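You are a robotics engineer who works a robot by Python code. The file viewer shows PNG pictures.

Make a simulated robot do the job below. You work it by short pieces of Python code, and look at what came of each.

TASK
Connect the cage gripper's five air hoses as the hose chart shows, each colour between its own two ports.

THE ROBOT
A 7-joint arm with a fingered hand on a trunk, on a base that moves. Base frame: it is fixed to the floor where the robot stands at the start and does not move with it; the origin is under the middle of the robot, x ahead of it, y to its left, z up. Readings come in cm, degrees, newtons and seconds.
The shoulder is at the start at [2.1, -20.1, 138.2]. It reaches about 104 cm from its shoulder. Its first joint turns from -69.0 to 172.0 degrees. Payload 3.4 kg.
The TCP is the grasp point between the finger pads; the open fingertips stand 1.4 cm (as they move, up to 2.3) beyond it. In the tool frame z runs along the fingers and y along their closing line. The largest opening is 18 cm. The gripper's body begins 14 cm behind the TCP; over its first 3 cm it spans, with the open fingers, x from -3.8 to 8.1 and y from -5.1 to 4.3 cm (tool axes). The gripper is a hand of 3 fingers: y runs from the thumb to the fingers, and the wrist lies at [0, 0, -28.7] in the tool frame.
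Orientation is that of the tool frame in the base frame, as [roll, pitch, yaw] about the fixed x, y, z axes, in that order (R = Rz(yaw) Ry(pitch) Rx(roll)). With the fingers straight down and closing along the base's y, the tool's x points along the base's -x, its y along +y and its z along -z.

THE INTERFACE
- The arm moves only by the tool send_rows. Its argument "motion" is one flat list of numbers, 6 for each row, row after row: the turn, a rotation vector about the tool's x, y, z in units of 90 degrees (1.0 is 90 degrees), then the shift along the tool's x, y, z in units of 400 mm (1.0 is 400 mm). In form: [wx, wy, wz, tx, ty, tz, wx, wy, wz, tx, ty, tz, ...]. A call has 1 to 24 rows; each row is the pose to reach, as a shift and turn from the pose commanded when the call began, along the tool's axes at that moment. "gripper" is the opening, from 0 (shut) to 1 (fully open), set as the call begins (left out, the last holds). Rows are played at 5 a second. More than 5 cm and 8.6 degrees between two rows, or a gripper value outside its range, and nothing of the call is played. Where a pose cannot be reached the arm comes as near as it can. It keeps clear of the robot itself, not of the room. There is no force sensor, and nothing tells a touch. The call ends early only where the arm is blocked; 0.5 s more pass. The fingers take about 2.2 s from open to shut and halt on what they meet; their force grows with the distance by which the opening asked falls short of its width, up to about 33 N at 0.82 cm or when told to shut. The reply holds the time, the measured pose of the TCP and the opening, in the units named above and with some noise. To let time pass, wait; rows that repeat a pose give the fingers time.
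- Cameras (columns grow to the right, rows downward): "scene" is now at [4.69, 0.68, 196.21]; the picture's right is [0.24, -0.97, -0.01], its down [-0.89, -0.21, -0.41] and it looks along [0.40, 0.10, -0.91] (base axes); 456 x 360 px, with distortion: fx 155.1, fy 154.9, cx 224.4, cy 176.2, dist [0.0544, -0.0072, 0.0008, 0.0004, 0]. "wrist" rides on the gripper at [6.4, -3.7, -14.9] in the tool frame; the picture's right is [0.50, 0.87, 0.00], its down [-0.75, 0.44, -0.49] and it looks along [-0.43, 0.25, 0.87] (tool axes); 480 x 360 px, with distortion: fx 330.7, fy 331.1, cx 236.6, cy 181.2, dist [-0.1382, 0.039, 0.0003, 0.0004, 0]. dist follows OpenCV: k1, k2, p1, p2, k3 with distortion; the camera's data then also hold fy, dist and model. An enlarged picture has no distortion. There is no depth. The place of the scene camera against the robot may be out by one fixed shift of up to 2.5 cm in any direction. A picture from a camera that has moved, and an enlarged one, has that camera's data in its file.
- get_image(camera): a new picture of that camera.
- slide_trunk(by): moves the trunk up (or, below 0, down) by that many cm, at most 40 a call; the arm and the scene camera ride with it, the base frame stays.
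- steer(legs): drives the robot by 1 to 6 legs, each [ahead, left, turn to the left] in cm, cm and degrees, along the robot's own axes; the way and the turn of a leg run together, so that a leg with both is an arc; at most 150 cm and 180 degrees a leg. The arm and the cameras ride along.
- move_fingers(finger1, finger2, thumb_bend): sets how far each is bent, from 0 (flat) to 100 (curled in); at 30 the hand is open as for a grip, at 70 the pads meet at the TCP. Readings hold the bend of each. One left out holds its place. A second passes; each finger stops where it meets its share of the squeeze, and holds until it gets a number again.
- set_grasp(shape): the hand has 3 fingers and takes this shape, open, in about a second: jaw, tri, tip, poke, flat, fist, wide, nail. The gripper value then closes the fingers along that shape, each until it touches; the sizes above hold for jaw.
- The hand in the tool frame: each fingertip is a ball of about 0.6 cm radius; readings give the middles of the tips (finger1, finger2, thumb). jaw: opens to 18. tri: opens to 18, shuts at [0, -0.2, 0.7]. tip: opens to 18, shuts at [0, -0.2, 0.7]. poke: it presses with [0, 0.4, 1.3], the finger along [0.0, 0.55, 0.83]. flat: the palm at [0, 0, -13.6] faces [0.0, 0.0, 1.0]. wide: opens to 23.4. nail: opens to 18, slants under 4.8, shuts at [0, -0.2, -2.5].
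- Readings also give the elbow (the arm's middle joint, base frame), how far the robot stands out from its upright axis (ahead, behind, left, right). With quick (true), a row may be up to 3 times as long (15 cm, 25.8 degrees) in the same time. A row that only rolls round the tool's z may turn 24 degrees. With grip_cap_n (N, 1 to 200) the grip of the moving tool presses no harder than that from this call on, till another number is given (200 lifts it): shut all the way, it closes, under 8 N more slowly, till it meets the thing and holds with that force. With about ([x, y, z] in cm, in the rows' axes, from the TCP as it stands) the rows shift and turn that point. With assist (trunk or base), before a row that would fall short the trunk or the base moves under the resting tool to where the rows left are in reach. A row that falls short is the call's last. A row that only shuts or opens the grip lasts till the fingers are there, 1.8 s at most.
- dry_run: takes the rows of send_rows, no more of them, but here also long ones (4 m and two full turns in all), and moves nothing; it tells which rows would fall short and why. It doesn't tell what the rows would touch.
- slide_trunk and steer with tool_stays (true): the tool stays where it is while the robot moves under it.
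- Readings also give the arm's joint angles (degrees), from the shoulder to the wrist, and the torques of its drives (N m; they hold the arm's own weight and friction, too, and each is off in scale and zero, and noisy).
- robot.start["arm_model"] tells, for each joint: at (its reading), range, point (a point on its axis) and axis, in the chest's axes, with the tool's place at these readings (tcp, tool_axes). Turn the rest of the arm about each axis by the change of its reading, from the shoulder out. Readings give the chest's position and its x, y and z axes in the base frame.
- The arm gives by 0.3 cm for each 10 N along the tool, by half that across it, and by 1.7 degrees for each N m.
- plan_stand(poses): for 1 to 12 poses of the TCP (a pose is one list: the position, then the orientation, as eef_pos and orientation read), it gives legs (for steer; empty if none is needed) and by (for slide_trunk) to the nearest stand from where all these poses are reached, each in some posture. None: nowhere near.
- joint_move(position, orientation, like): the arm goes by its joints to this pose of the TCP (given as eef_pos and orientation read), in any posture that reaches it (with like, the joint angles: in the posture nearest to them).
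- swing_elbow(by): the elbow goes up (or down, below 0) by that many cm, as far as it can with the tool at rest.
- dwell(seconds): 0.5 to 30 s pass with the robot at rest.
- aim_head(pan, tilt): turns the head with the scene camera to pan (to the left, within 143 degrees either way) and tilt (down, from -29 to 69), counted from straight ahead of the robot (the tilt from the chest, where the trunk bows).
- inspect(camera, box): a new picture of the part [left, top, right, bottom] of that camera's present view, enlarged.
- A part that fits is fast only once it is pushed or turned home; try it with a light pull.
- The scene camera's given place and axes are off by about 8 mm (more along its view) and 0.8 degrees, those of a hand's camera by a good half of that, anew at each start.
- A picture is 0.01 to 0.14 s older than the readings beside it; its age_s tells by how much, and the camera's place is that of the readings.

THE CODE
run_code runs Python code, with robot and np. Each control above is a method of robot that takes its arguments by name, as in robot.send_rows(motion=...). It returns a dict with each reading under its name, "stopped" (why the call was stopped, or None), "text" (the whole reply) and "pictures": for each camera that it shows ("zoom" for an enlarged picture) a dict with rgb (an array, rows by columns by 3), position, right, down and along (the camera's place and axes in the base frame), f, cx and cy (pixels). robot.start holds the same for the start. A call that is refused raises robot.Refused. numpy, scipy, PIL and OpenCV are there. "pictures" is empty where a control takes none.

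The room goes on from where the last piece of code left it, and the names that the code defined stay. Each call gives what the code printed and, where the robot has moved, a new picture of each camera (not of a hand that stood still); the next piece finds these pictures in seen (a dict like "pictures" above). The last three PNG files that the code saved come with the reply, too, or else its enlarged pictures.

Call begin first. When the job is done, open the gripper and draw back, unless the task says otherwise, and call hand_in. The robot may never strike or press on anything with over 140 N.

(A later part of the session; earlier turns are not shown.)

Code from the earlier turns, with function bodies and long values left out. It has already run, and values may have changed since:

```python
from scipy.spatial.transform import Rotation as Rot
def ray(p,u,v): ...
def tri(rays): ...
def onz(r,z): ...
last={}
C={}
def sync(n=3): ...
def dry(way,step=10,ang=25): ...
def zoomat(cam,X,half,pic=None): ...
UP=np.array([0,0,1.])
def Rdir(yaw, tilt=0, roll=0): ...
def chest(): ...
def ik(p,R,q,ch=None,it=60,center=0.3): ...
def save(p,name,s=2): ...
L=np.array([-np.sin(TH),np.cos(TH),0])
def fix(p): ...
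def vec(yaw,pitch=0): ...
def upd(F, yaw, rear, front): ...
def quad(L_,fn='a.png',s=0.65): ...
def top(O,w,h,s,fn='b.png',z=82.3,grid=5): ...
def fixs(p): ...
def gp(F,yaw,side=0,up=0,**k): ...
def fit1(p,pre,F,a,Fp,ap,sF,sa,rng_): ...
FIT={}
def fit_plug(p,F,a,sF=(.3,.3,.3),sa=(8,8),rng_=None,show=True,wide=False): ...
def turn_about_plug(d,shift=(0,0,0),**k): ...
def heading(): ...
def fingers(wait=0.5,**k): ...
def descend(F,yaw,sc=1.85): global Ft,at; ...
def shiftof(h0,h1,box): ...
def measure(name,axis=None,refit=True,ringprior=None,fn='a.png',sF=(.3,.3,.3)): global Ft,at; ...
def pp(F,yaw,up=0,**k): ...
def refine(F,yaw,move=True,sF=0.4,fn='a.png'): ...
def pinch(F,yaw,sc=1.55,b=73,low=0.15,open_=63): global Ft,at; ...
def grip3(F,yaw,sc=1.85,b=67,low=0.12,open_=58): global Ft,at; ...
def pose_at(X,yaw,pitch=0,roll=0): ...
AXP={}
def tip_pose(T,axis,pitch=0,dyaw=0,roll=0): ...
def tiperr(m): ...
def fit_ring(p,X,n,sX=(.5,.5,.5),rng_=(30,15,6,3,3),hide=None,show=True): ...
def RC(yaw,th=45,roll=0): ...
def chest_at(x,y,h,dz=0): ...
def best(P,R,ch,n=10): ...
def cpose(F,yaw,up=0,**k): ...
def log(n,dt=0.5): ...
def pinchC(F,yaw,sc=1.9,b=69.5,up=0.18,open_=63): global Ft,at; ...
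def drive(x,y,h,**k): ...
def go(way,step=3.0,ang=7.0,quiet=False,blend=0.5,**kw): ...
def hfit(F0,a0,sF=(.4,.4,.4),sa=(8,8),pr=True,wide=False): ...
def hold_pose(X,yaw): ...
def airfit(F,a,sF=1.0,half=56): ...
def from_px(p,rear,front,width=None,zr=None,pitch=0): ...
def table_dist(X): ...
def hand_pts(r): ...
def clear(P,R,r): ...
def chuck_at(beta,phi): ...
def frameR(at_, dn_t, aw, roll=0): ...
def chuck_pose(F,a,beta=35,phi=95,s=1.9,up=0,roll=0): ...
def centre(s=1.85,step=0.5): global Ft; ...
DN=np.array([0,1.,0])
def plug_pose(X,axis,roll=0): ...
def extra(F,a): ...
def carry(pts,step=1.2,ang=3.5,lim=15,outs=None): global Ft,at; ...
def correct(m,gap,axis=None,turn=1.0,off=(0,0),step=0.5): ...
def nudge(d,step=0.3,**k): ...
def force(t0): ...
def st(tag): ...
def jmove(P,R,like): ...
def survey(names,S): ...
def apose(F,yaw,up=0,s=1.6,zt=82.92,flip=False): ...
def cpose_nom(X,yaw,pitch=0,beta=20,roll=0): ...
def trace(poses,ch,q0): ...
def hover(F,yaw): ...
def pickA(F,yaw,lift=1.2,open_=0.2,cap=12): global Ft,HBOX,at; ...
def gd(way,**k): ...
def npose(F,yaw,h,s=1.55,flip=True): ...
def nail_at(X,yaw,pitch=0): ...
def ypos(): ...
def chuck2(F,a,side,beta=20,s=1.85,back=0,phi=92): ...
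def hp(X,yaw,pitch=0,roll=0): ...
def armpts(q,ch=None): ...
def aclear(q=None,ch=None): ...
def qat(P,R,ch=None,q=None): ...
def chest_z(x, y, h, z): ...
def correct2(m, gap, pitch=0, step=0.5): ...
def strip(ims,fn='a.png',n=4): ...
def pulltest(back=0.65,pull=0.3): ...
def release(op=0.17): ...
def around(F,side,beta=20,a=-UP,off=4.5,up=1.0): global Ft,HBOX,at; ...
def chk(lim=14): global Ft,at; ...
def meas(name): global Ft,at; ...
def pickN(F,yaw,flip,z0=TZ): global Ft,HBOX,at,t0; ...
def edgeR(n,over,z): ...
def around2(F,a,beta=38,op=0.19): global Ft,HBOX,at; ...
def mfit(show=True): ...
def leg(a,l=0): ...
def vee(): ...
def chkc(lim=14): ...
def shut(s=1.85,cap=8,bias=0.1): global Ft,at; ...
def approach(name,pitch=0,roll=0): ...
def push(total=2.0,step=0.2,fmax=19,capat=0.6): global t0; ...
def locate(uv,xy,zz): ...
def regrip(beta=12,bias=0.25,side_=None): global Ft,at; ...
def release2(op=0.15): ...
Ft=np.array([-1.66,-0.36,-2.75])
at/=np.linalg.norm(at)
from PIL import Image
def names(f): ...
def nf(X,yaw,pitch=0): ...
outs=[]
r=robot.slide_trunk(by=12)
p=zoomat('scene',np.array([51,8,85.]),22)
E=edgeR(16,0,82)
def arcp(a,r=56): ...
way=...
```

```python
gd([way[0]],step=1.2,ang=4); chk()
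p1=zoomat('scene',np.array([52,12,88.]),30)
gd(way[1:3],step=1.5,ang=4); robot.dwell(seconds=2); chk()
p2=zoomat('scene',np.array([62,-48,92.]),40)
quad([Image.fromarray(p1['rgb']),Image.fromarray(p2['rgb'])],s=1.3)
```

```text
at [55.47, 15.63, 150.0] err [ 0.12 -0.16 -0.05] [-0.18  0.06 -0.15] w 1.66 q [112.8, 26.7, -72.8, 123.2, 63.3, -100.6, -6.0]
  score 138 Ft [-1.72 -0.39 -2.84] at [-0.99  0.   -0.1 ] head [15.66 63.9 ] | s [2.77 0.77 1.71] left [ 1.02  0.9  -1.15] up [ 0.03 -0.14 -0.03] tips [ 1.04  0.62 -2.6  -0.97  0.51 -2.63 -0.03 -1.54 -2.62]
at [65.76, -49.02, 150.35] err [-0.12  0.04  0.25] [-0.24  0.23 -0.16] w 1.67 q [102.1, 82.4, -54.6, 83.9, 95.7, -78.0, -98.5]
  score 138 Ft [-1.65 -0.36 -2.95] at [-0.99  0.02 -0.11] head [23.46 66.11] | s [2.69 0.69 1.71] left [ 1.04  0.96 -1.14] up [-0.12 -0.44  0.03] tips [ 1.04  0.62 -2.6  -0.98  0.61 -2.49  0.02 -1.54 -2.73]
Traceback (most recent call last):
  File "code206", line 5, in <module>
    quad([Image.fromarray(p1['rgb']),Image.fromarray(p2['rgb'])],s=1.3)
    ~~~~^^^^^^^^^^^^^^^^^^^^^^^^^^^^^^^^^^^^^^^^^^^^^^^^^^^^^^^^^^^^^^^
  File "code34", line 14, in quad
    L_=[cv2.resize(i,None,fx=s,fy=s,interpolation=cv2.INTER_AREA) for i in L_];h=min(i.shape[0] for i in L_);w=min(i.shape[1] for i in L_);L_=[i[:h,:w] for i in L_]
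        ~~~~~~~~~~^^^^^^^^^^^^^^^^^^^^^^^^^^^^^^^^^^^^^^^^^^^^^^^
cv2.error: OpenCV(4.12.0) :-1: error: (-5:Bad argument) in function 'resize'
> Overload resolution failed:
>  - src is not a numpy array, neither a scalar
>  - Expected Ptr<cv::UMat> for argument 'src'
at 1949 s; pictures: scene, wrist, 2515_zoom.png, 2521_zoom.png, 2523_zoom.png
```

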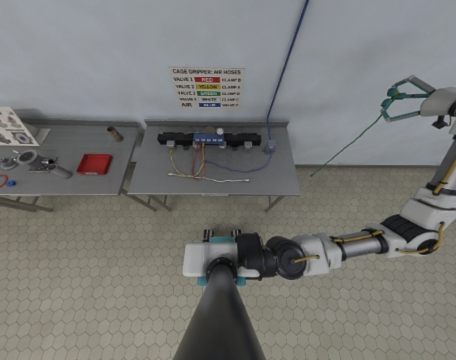

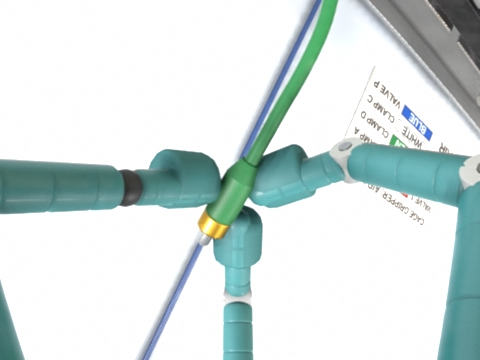

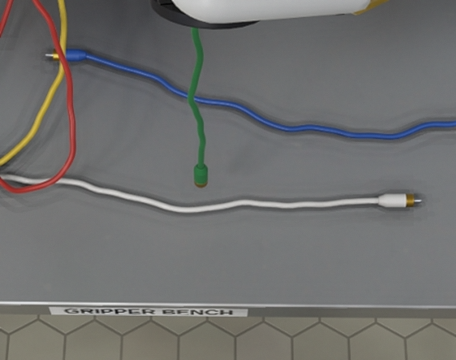

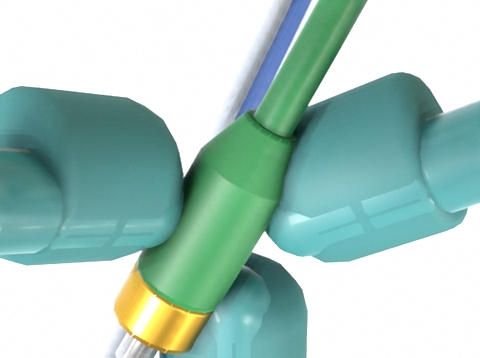

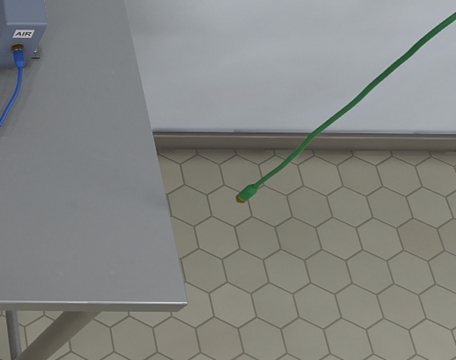

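```python
ims=[]
def ez(h=25,X=(62,-45,82.)): ims.append(zoomat('scene',np.array(X),h)['rgb'])
gd([way[3]],step=1.2,ang=4); ez()
gd([way[4]],step=1.2,ang=4); ez()
gd([way[5]],step=1.2,ang=4); ez(); chk()
quad(ims,s=1.3)
```

```text
at [65.84, -49.11, 136.09] err [-0.04 -0.05 -0.01] [-0.21  0.14  0.44] w 1.67 q [86.8, 95.6, -63.6, 95.8, 104.6, -54.2, -103.2]
at [63.19, -33.09, 134.12] err [ 0.04  0.19 -0.08] [ 0.24 -0.07 -0.15] w 1.67 q [84.0, 95.0, -61.9, 111.1, 108.4, -52.8, -100.9]
at [59.93, -15.4, 127.4] err [ 0.17 -0.04  0.07] [ 0.24 -0.01 -0.05] w 1.67 q [80.1, 82.1, -60.9, 119.6, 105.6, -59.7, -99.3]
  score 142 Ft [-1.66 -0.37 -2.93] at [-0.99  0.02 -0.12] head [57.08 54.7 ] | s [2.7  0.77 1.72] left [ 1.05  0.99 -1.13] up [-0.05 -0.28  0.03] tips [ 1.04  0.62 -2.6  -0.9   0.61 -2.59  0.02 -1.54 -2.73]
at 1961 s; pictures: scene, wrist, a.png
```

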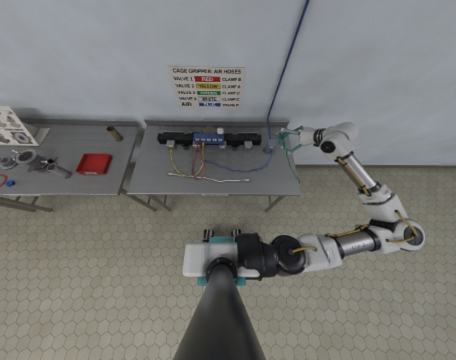

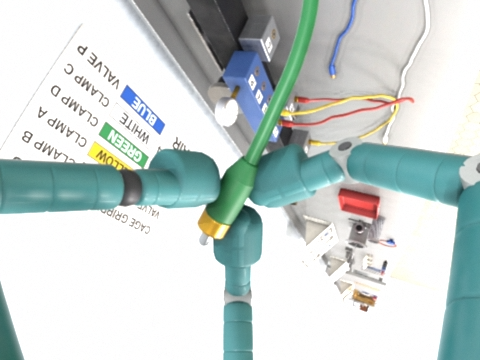

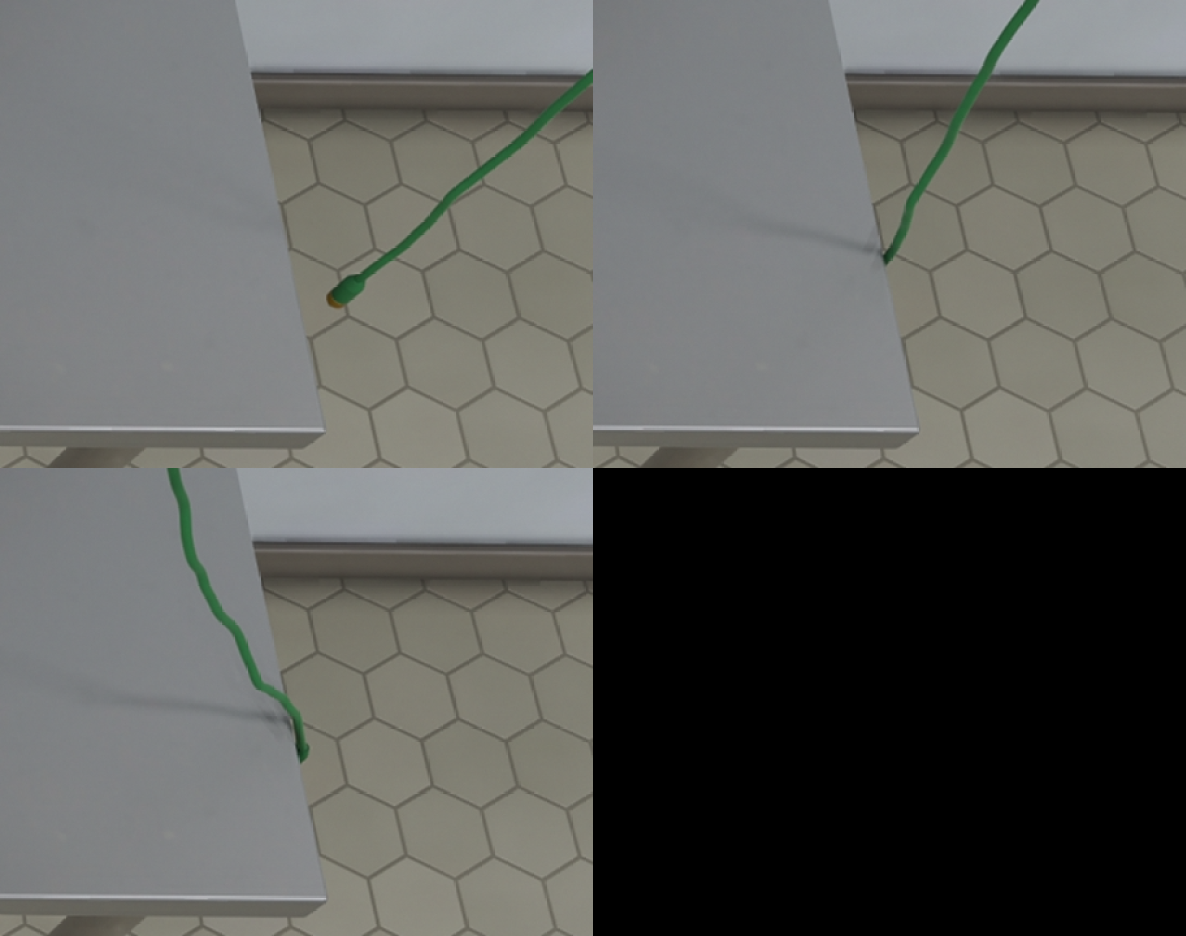

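```python
ims=[]
gd([way[6]],step=1.2,ang=4); ez()
gd([way[7]],step=1.2,ang=4); ez()
gd([way[8]],step=1.2,ang=4); ez(); chk()
quad(ims,s=1.3); top([58,-10],100,60,9)
```

```text
at [57.13, -1.32, 114.57] err [ 0.05 -0.   -0.12] [-0.21 -0.03 -0.06] w 1.67 q [77.3, 62.7, -70.5, 118.9, 95.6, -65.9, -102.5]
at [55.45, 8.06, 98.27] err [-0.03 -0.1   0.01] [ 0.1   0.19 -0.14] w 1.67 q [74.0, 40.7, -85.0, 107.6, 81.5, -71.1, -105.9]
at [55.23, 11.51, 85.19] err [0.12 0.08 0.09] [ 0.01 -0.1   0.19] w 1.67 q [69.3, 24.3, -95.8, 91.4, 71.2, -72.8, -109.9]
  score 146 Ft [-1.73 -0.37 -2.87] at [-0.99  0.01 -0.13] head [98.87 11.54] | s [2.77 0.87 1.77] left [ 1.03  0.87 -1.15] up [ 0.09 -0.28  0.1 ] tips [ 1.04  0.62 -2.6  -0.89  0.49 -2.48  0.02 -1.54 -2.73]
at 1975 s; pictures: scene, wrist, a.png, b.png
```

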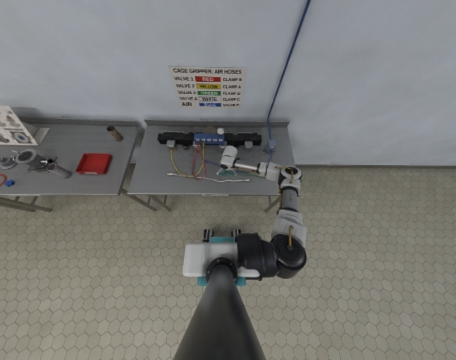

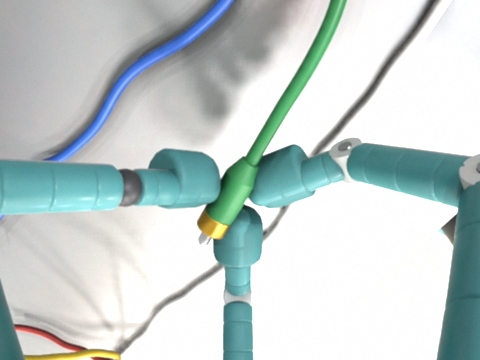

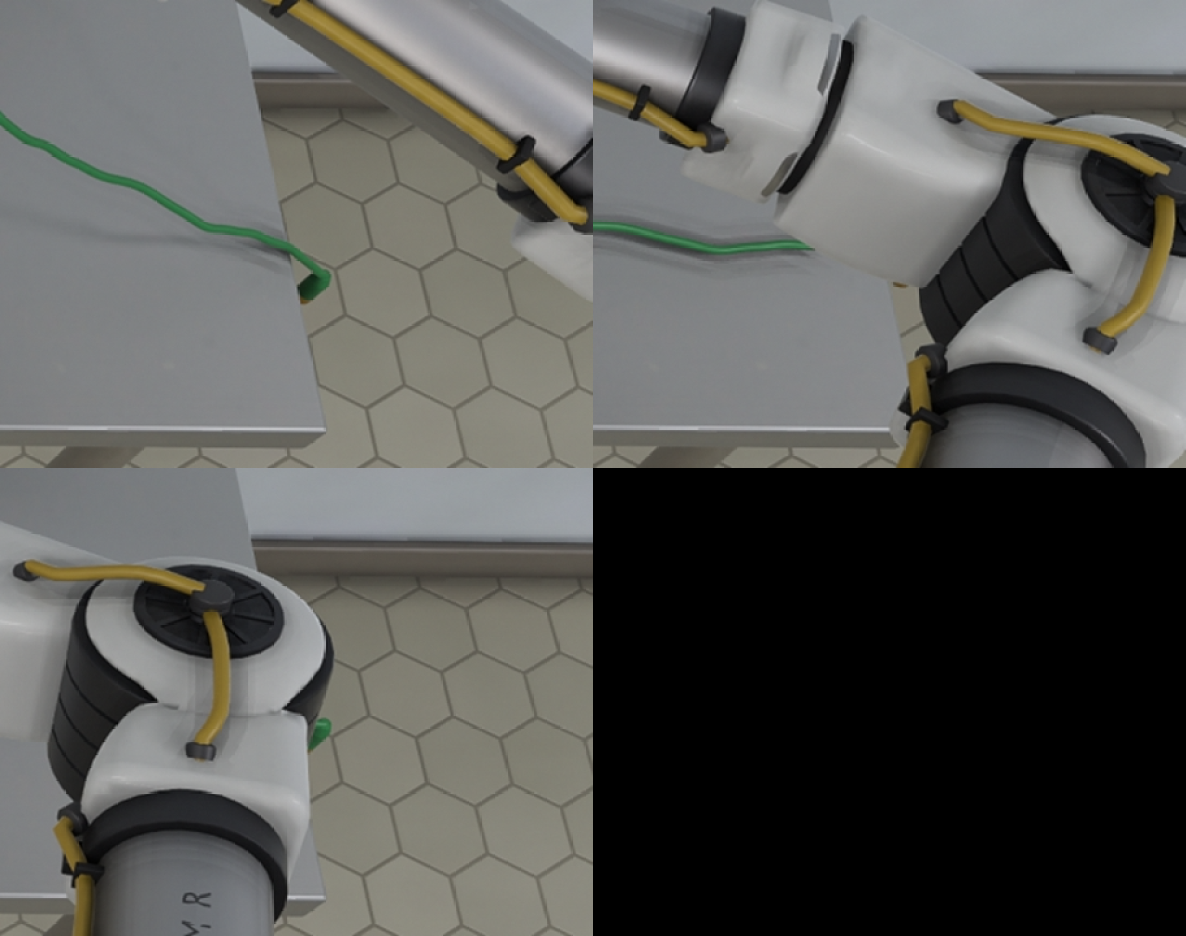

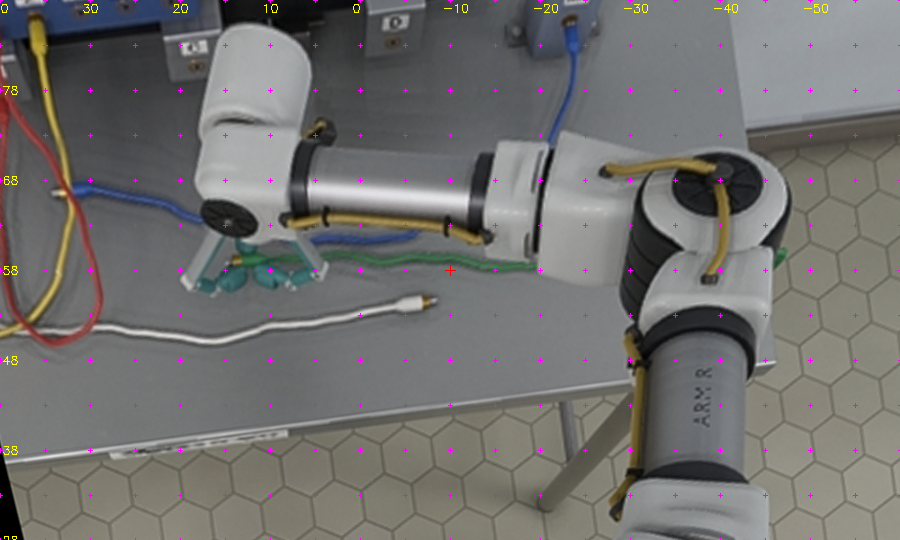

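```python
Fd=np.array([55.2,10.9,83.0])
gd([nf(Fd+[0,0,2],95,0),nf(Fd,95,-1)],step=0.6,ang=3)
print(last['fingertips'], [C['p']+C['R']@np.array(t) for t in last['fingertips']])
r=robot.send_rows(motion=[0]*6*4,gripper=0.2); last.update(r)
gd([(C['p']+[0,0,8],C['R'])],step=1.0)
gd([(np.array([50,5,104.]),C['R'])],step=2)
top([58,-10],100,60,9)
```

```text
at [55.1, 9.04, 80.1] err [ 0.11 -0.05 -0.06] [ 0.02 -0.2   0.  ] w 1.67 q [66.1, 22.4, -98.8, 86.8, 67.0, -72.7, -106.9]
[[0.91, 0.59, -2.6], [-0.89, 0.49, -2.48], [0.02, -1.54, -2.73]] [array([54.53,  8.15, 82.75]), array([54.47,  9.95, 82.59]), array([56.57,  9.23, 82.86])]
at [54.85, 8.85, 88.05] err [-0.19 -0.22 -0.08] [ 0.02 -0.2   0.  ] w 3.65 q [72.3, 25.8, -96.3, 95.6, 71.4, -78.9, -104.1]
at [49.99, 4.91, 103.91] err [-0.01 -0.09 -0.09] [ 0.02 -0.2   0.1 ] w 3.65 q [83.6, 36.4, -88.4, 116.7, 83.6, -91.3, -96.7]
at 1984 s; pictures: scene, wrist, b.png
```

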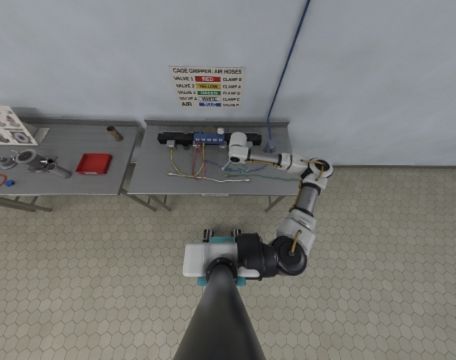

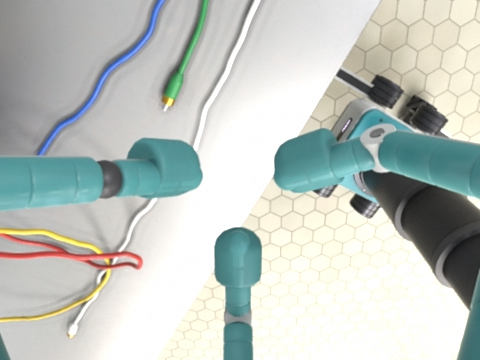

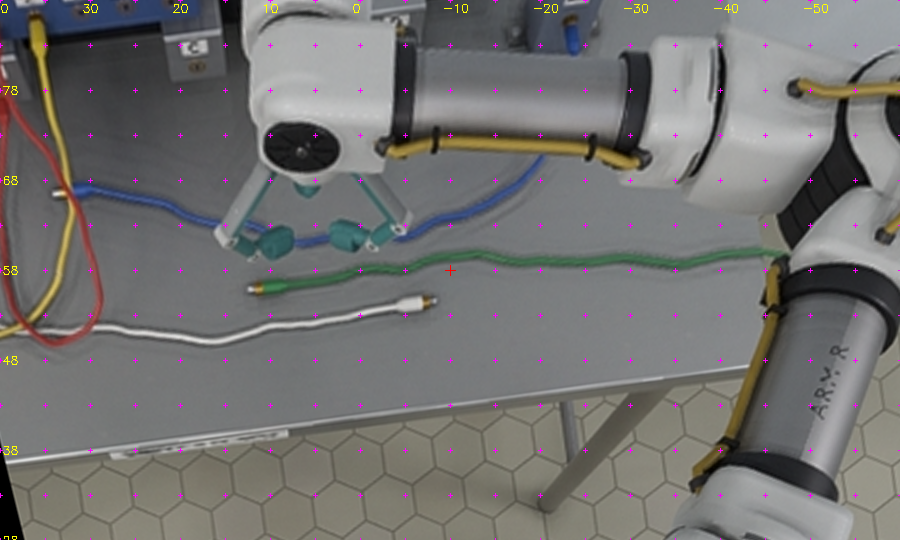

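```python
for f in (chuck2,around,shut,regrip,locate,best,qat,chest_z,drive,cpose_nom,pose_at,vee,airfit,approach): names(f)
print(DN, at, Ft)
F=np.array([60.5,-49.3,77.8]); side=L.copy()
P,R=chuck2(F,-UP,side,20); print(P,R)
for st_ in [(0,-30,8,126),(5,-40,8,126),(8,-50,8,126),(8,-60,8,126),(5,-50,8,115),(0,-45,8,126)]:
    print(st_,best(P,R,chest_z(*st_)))
```

```text
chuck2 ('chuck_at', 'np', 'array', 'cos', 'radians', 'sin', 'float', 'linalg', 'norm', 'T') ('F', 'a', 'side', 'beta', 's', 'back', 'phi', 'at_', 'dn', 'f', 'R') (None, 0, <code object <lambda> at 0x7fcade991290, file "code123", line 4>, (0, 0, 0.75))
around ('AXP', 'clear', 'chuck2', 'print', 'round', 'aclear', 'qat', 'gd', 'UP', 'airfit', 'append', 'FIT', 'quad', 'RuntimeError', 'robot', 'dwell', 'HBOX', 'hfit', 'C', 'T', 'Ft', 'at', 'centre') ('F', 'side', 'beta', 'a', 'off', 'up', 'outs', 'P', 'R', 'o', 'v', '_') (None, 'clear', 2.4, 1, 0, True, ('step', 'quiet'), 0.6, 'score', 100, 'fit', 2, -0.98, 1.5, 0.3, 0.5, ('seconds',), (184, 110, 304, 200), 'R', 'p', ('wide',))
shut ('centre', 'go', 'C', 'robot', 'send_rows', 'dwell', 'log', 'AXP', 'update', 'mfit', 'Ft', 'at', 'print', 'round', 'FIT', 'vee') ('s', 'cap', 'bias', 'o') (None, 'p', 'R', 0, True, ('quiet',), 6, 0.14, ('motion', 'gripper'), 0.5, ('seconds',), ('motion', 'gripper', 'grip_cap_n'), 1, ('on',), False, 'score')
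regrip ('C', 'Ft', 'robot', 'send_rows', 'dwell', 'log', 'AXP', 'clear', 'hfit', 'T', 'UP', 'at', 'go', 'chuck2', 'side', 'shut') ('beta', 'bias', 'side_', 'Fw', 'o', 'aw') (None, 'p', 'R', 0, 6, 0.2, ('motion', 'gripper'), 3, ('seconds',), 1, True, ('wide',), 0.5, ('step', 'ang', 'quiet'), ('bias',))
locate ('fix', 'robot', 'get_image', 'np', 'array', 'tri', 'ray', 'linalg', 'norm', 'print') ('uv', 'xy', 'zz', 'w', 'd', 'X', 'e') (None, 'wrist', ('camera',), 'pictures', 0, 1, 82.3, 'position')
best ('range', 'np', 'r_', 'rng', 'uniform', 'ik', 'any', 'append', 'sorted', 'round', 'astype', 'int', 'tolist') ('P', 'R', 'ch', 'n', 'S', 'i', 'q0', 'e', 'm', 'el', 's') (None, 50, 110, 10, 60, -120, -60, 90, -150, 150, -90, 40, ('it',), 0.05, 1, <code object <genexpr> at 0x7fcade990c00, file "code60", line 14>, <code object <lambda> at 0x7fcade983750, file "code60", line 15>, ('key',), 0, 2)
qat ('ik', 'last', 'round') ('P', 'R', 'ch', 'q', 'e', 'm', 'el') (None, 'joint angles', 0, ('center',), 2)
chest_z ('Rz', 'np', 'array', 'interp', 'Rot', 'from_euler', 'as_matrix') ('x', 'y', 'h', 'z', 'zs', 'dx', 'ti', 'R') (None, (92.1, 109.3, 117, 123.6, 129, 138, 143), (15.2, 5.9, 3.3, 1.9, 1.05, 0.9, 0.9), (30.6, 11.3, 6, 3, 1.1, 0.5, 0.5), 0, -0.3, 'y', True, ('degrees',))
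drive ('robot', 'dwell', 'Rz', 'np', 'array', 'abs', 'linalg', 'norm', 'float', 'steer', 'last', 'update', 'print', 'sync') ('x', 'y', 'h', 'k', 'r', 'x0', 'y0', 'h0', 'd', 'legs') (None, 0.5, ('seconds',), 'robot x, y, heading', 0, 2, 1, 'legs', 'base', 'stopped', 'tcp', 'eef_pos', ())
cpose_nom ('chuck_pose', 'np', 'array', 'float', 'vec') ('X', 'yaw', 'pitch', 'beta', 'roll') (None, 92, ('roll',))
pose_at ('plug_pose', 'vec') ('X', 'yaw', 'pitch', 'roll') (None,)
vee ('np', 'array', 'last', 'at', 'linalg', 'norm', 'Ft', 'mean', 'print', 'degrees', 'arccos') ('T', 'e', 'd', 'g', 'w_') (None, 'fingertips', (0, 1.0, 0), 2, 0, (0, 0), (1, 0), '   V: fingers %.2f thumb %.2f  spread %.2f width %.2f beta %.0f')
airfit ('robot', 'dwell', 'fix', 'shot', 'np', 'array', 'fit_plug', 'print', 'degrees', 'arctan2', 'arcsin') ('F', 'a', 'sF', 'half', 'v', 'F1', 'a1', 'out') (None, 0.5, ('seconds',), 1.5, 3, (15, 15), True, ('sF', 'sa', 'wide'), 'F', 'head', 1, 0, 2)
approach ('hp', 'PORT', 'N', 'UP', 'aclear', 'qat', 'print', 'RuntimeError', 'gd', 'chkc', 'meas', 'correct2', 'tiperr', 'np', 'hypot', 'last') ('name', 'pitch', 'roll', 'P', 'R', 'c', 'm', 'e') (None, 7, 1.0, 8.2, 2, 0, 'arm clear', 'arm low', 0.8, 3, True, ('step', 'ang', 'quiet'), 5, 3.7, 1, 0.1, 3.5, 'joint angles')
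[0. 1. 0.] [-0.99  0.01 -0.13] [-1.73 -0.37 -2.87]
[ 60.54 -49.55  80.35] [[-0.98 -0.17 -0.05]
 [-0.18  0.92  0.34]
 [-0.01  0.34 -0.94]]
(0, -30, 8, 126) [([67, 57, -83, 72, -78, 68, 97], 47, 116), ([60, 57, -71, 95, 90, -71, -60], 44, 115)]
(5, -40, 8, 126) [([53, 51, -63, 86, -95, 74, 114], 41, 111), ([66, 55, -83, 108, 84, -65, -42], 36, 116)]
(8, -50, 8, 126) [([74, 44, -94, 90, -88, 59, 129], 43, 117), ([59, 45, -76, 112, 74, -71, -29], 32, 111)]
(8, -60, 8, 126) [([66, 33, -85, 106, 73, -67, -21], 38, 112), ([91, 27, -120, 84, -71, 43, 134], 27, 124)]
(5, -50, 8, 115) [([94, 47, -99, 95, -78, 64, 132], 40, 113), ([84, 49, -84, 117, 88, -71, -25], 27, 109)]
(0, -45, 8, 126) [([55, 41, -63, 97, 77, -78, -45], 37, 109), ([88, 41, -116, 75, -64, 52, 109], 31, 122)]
at 1984 s; pictures: none, as the robot has not moved
```

```python
gd([(np.array([48,0,106.]),Rdir(50,0))],step=2.5)
r=robot.set_grasp(shape='jaw'); last.update(r)
r=robot.send_rows(motion=[0]*6,gripper=0.22); last.update(r)
r=robot.slide_trunk(by=126-last['chest position'][2]); last.update(r); sync()
print(C['p'],last['chest position'])
gd([(np.array([48,0,106.]),Rdir(30,0))],step=2.5)
drive(0,-30,8)
p=zoomat('scene',F,20); save(p,'a.png',2)
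```

```text
at [48.04, 0.16, 106.08] err [0.04 0.16 0.08] [ 0.05  0.22 -0.  ] w 3.65 q [84.2, 44.8, -85.5, 123.9, 86.7, -92.8, -53.0]
[48.11  0.07 95.62] [-0.22, 5.39, 126.03]
at [47.9, -0.09, 105.87] err [-0.1  -0.09 -0.13] [0.09 0.05 0.3 ] w 3.93 q [91.0, 44.4, -75.1, 124.1, 97.8, -102.3, -31.7]
base [-0.23, -29.94, 8.1] None tcp [49.24, -35.07, 106.14]
at 1998 s; pictures: scene, wrist, a.png
```

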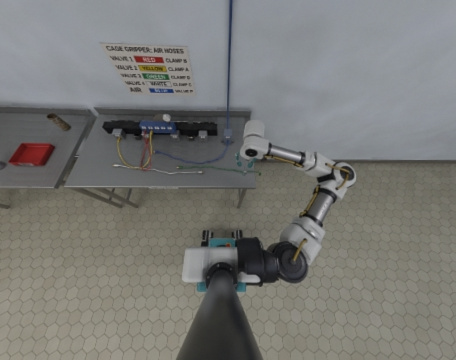

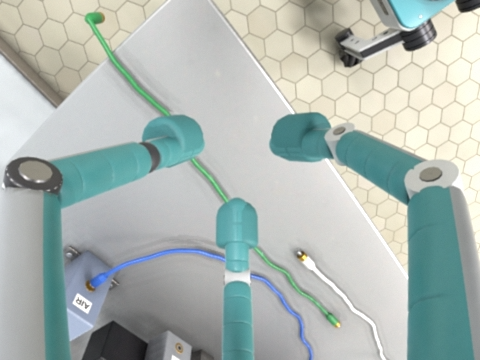

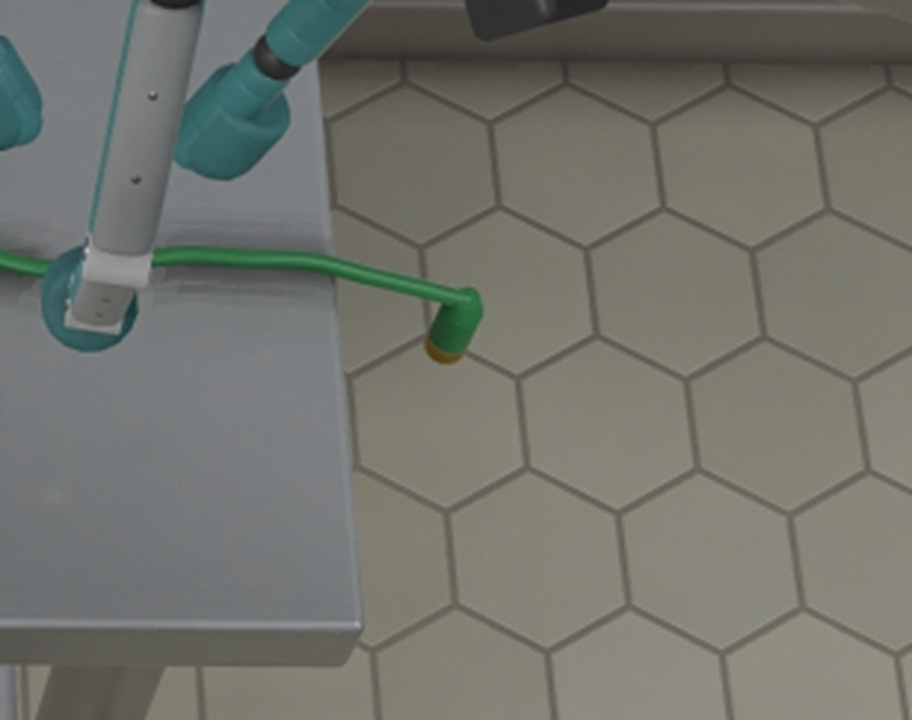

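```python
w=fix(robot.get_image(camera='wrist')['pictures']['wrist'])
print(tri([ray(p,468/2,297/2),ray(w,91,17)]), tri([ray(p,443/2,350/2),ray(w,102,17)]))
print(onz(ray(w,91,17),81.3))
F=np.array([60.0,-49.6,77.8]); side=vec(90)
P,R=chuck2(F,-UP,side,20)
gd([(P-6*side+14*UP,R),(P-6*side+7*UP,R)],step=2)
AXP.clear(); F,a,o,v=airfit(F,-UP,1.5); print(o['score'] if isinstance(o,dict) else o)
quad([FIT['im']] if False else [FIT[-1]] if isinstance(FIT,list) else [np.zeros((10,10,3),np.uint8)]) if False else None
print(type(FIT), FIT.keys() if isinstance(FIT,dict) else '')
```

```text
(array([ 56.68, -47.75,  89.69]), [0.3548660414077856, 0.3548660414077988]) (array([ 58.02, -48.22,  83.23]), [0.3686867659555316, 0.36868676595553873])
[ 59.7  -49.58  81.3 ]
at [59.95, -55.18, 87.54] err [-0.05  0.68  0.19] [-0.19 -0.02  0.22] w 3.93 q [67.6, 66.6, -74.2, 101.2, 94.7, -72.9, -53.2]
fit: n 190 inl 185 score 215 sd [0.02 0.05 0.07] [0.29 0.18]
F [ 60.47 -49.56  77.33] head [ 75.8  -89.14]
[[[215 209 187]
  [215 209 187]
  [214 209 186]
  ...
  [137 132 122]
  [138 132 123]
  [138 132 123]]

 [[215 209 187]
  [215 209 187]
  [214 209 186]
  ...
  [137 132 122]
  [138 132 123]
  [138 132 123]]

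 [[215 209 186]
  [215 209 186]
  [215 210 187]
  ...
  [137 132 123]
  [138 133 123]
  [138 133 123]]

 ...

 [[170 166 147]
  [170 166 148]
  [171 167 148]
  ...
  [154 162 154]
  [155 163 156]
  [156 163 157]]

 [[171 168 148]
  [171 167 149]
  [171 167 149]
  ...
  [155 163 155]
  [156 163 156]
  [156 163 156]]

 [[172 168 149]
  [172 168 149]
  [171 167 149]
  ...
  [156 163 155]
  [156 163 156]
  [156 163 156]]]
<class 'dict'> dict_keys(['score', 'inl'])
at 2004 s; pictures: scene, wrist, 2588_zoom.png
```

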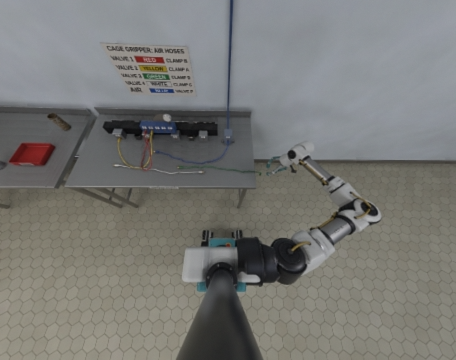

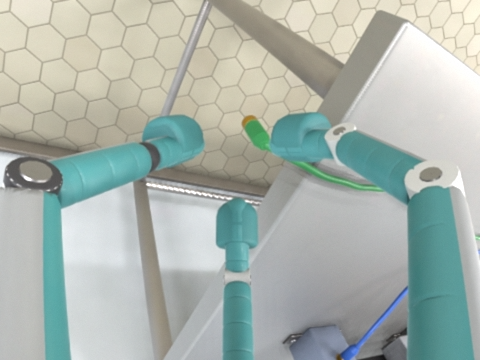

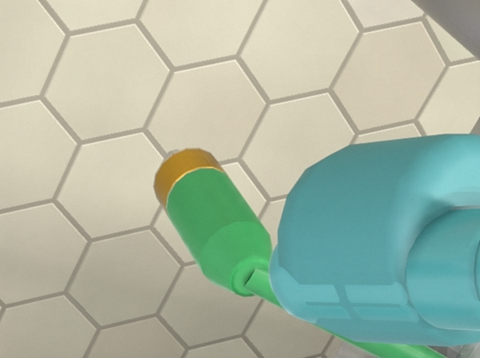

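```python
side=vec(92)
outs=around(F,side,beta=19); quad(outs[-4:])
```

```text
clear 2.4 23.4
fit: n 168 inl 154 score 174 sd [0.02 0.03 0.04] [0.28 0.19]
F [ 60.45 -49.63  77.46] head [ 74.86 -89.19]
  score 226 Ft [0.06 0.34 3.19] at [ 0.   -0.32  0.95] head [ 47.15 -89.37] | s [2.59 2.67 1.41] left [ 0.07  0.29 -3.58] up [-2.2   2.23  0.29] tips [ 2.25  1.38  0.8  -2.19  1.32  0.71  0.02 -2.62  0.71]
[0.06 0.93 0.69]
  score 223 Ft [ 0.04 -0.57  2.41] at [ 0.01 -0.31  0.95] head [ 77.35 -89.29] | s [2.12 2.22 0.97] left [ 1.19  1.42 -2.47] up [-2.32  2.11  0.18] tips [ 2.25  1.38  0.8  -2.19  1.32  0.71  0.02 -2.62  0.71]
at 2009 s; pictures: scene, wrist, a.png
```

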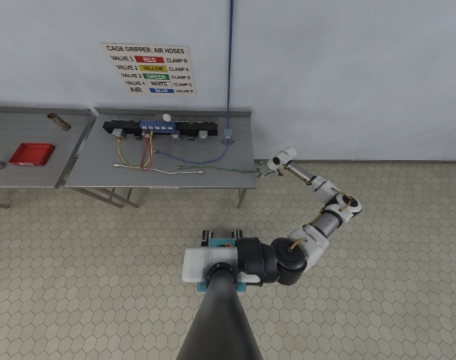

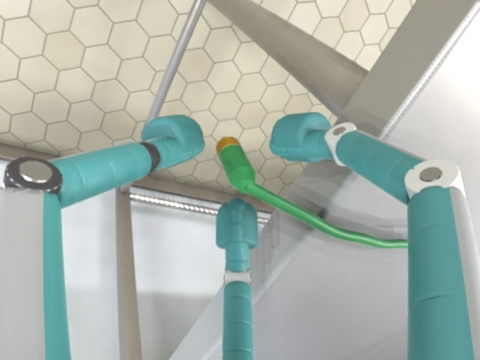

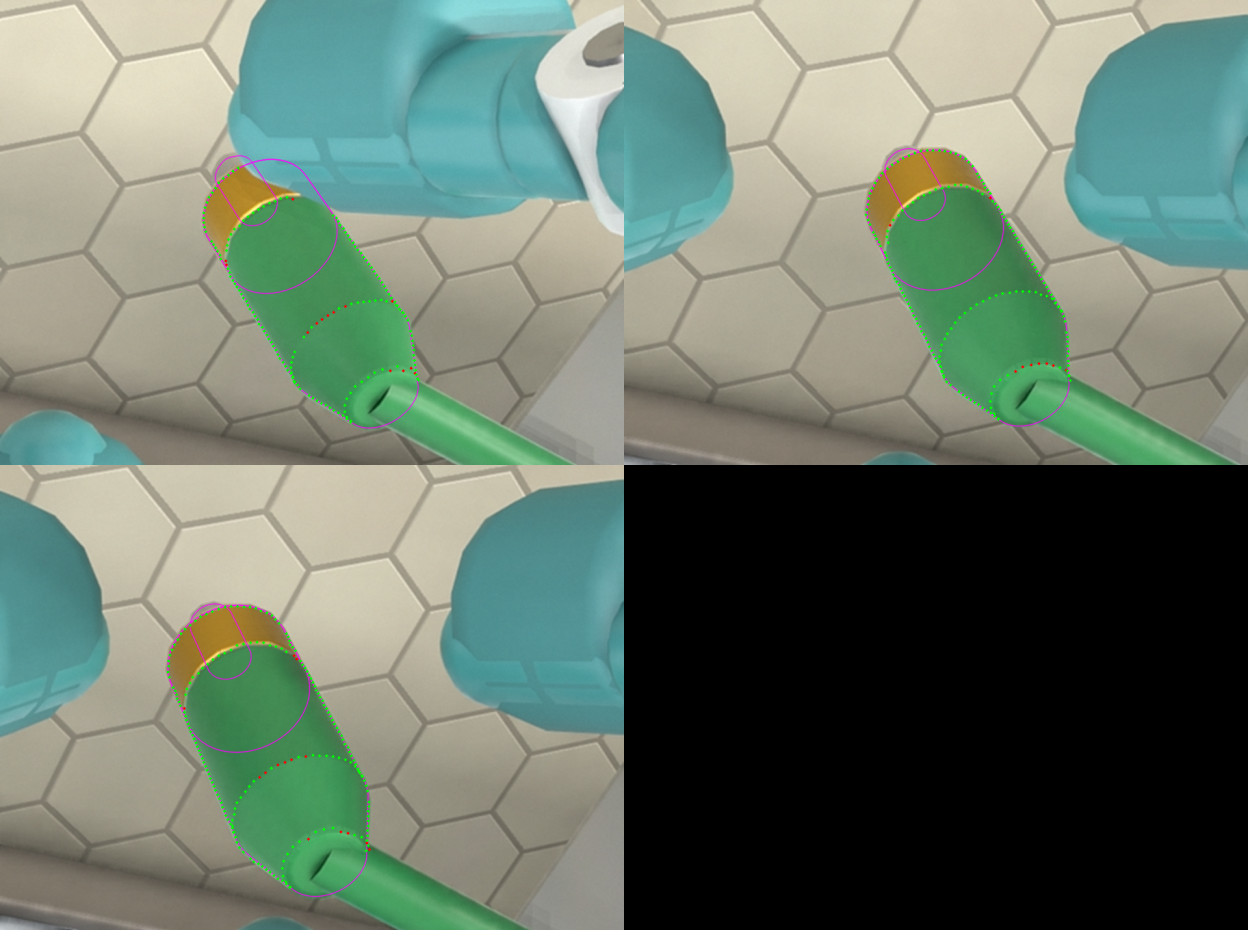

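```python
o=shut(); quad([o])
```

```text
t 2013.7 [68.0, 68.0, 68.0] [[1.01, 0.5, 0.73], [-1.04, 0.65, 0.69], [-0.04, -1.0, 0.72]]
   t 2014.8 [68.0, 68.0, 68.0] [[0.88, 0.57, 0.62], [-1.04, 0.65, 0.69], [-0.04, -1.0, 0.72]]
score 109 [-0.04 -0.12  2.53] [ 0.01 -0.13  0.99]
   V: fingers 0.47 thumb -1.11  spread 1.59 width 1.92 beta 8
at 2016 s; pictures: scene, wrist, a.png
```

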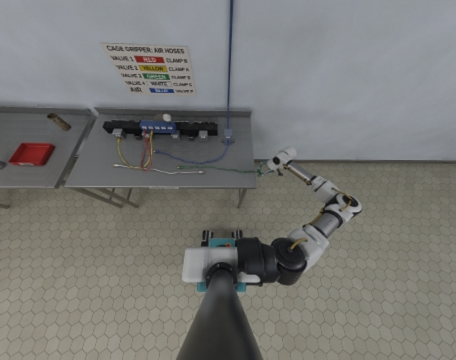

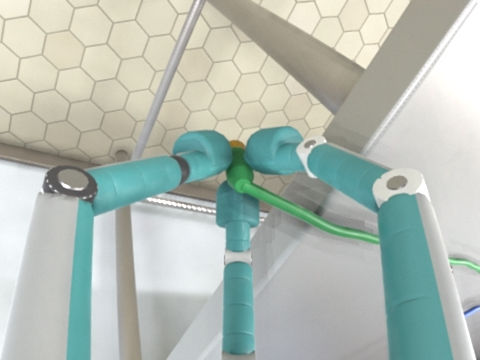

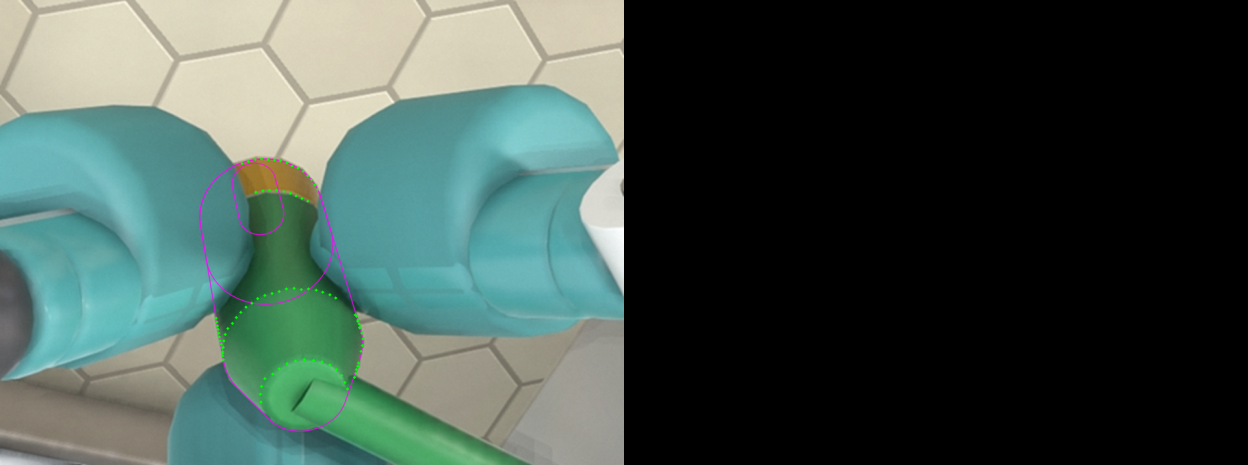

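```python
Fw=C['p']+C['R']@Ft; print(Fw, C['R']@at)
P,R=hp(Fw,272,-79); print(P,C['p'],np.degrees(Rot.from_matrix(R.T@C['R']).magnitude()))
way=[hp([60.3,-49.5,86],272,-75),hp([59.5,-46,97],285,-60),hp([59,-40,110],315,-42),hp([59,-34,122],345,-25),hp([58,-28,132],368,-10)]
print(trace(way,chest(),last['joint angles']))
print(dry(way))
```

```text
[ 60.45 -49.32  77.7 ] [-0.01  0.2  -0.98]
[ 60.38 -49.05  80.22] [ 60.42 -50.03  80.13] 22.364005598646735
(-5, [[82, 50, -93, 106, 78, -89, -27], [106, 39, -110, 112, 86, -96, -26], [125, 28, -117, 125, 84, -98, -37], [132, 32, -113, 140, 65, -99, -54], [123, 42, -100, 144, 42, -96, -74]])
would fall short: row 10 (row 10: joint 4, 6 at its end (1 is at the shoulder); short by 2.6 cm and 7.0 degrees; another posture of the arm reaches the last pose; with assist the robot looks for a place from which the rows are in reach)
fingertips at the last pose, as now bent (base frame): [[56.2, -29.2, 131.8], [56.0, -27.3, 131.8], [56.6, -28.3, 133.3]]
at 2016 s; pictures: scene, wrist
```

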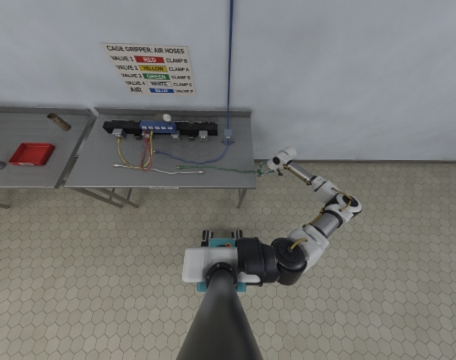

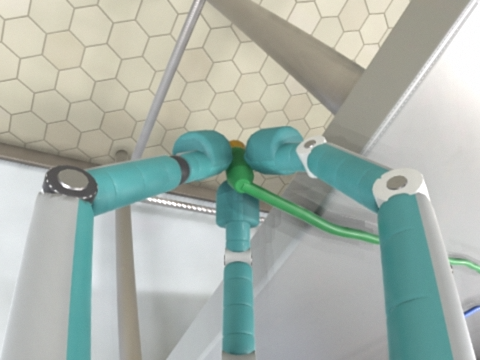

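```python
cur=(C['p'].copy(),C['R'].copy())
for st_ in [(-5,-20,8,126),(-10,-20,8,126),(-15,-20,8,126),(-10,-10,8,126),(-15,-12,8,126),(-20,-15,8,126)]:
    ch=chest_z(*st_)
    q0=ik(way[0][0],way[0][1],np.array([70,50,-80,90,85,-70,-40.]),ch)[0]
    print(st_,trace(way,ch,q0))
```

```text
(-5, -20, 8, 126) (-4, [[83, 55, -91, 95, 79, -86, -43], [102, 49, -106, 106, 79, -97, -41], [119, 44, -114, 125, 72, -101, -52], [120, 52, -105, 140, 52, -100, -73], [110, 61, -89, 144, 36, -86, -93]])
(-10, -20, 8, 126) (6, [[83, 48, -91, 82, 79, -86, -50], [100, 44, -104, 94, 79, -95, -47], [115, 42, -112, 115, 69, -99, -58], [115, 51, -103, 132, 48, -96, -79], [106, 59, -88, 138, 34, -81, -97]])
(-15, -20, 8, 126) (14, [[83, 40, -89, 65, 79, -86, -58], [97, 38, -102, 80, 77, -94, -55], [111, 39, -109, 105, 66, -97, -64], [111, 48, -100, 123, 45, -92, -84], [103, 57, -87, 130, 32, -76, -100]])
(-10, -10, 8, 126) (4, [[81, 54, -87, 76, 79, -85, -61], [96, 54, -100, 93, 73, -95, -57], [109, 56, -105, 118, 61, -100, -69], [106, 66, -93, 134, 44, -92, -92], [99, 75, -79, 140, 38, -70, -107]])
(-15, -12, 8, 126) (13, [[81, 44, -86, 60, 78, -85, -67], [95, 45, -99, 80, 74, -94, -62], [108, 49, -105, 107, 61, -97, -72], [106, 60, -94, 125, 43, -89, -93], [99, 68, -81, 131, 35, -68, -108]])
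(-20, -15, 8, 126) (20, [[82, 24, -82, 26, 75, -84, -82], [93, 34, -96, 63, 72, -93, -68], [105, 41, -104, 95, 61, -95, -75], [105, 52, -95, 115, 42, -87, -93], [99, 61, -84, 122, 33, -67, -108]])
at 2016 s; pictures: none, as the robot has not moved
```

```python
outs=[]
gd([hp([60.4,-49.3,82],272,-90),way[0]],step=0.8,ang=3); chkc()
drive(-15,-19,8,tool_stays=True); chkc()
print(dry(way[1:]))
gd(way[1:3],step=1.2,ang=3.5); chkc()
quad(outs[-4:]); top([58,-10],100,60,9)
```

```text
at [60.16, -49.01, 88.6] err [-0.07  0.05  0.11] [-0.1  -0.07 -0.24] w 0.84 q [76.8, 49.7, -85.2, 106.2, 75.1, -93.2, -27.2]
  score 122 Ft [-0.06 -0.08  2.61] at [ 0.01 -0.12  0.99] head [-88.21 -75.73] | s [2.04 2.   1.77] left [ 0.38  0.53 -1.14] up [-0.96  0.95  0.  ] tips [ 0.88  0.57  0.62 -1.04  0.65  0.69 -0.04 -1.    0.72]
   V: fingers 0.45 thumb -1.14  spread 1.59 width 1.92 beta 7
base [-15.15, -19.41, 8.5] None tcp [60.28, -48.67, 88.49]
  score 112 Ft [-0.1  -0.06  2.64] at [-0.01 -0.1   0.99] head [-84.68 -76.48] | s [2.08 2.   1.81] left [ 0.38  0.53 -1.14] up [-0.98  0.94 -0.01] tips [ 0.88  0.57  0.62 -1.04  0.65  0.69 -0.04 -1.    0.72]
   V: fingers 0.46 thumb -1.14  spread 1.59 width 1.92 beta 6
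every row is in reach
fingertips at the last pose, as now bent (base frame): [[56.1, -29.2, 131.8], [55.8, -27.3, 131.8], [56.4, -28.3, 133.3]]
at [57.61, -38.87, 111.79] err [-0.12 -0.05 -0.06] [-0.25 -0.03 -0.12] w 0.91 q [96.5, 41.0, -92.7, 104.6, 56.2, -106.7, -68.9]
  score 115 Ft [-0.09 -0.05  2.6 ] at [-0.01 -0.1   1.  ] head [-43.86 -43.86] | s [2.04 1.96 1.78] left [-0.95  0.97 -0.05] up [-0.44 -0.49  1.13] tips [ 0.88  0.57  0.62 -1.04  0.65  0.69 -0.04 -1.    0.72]
   V: fingers 0.47 thumb -1.13  spread 1.60 width 1.92 beta 6
at 2032 s; pictures: scene, wrist, a.png, b.png
```

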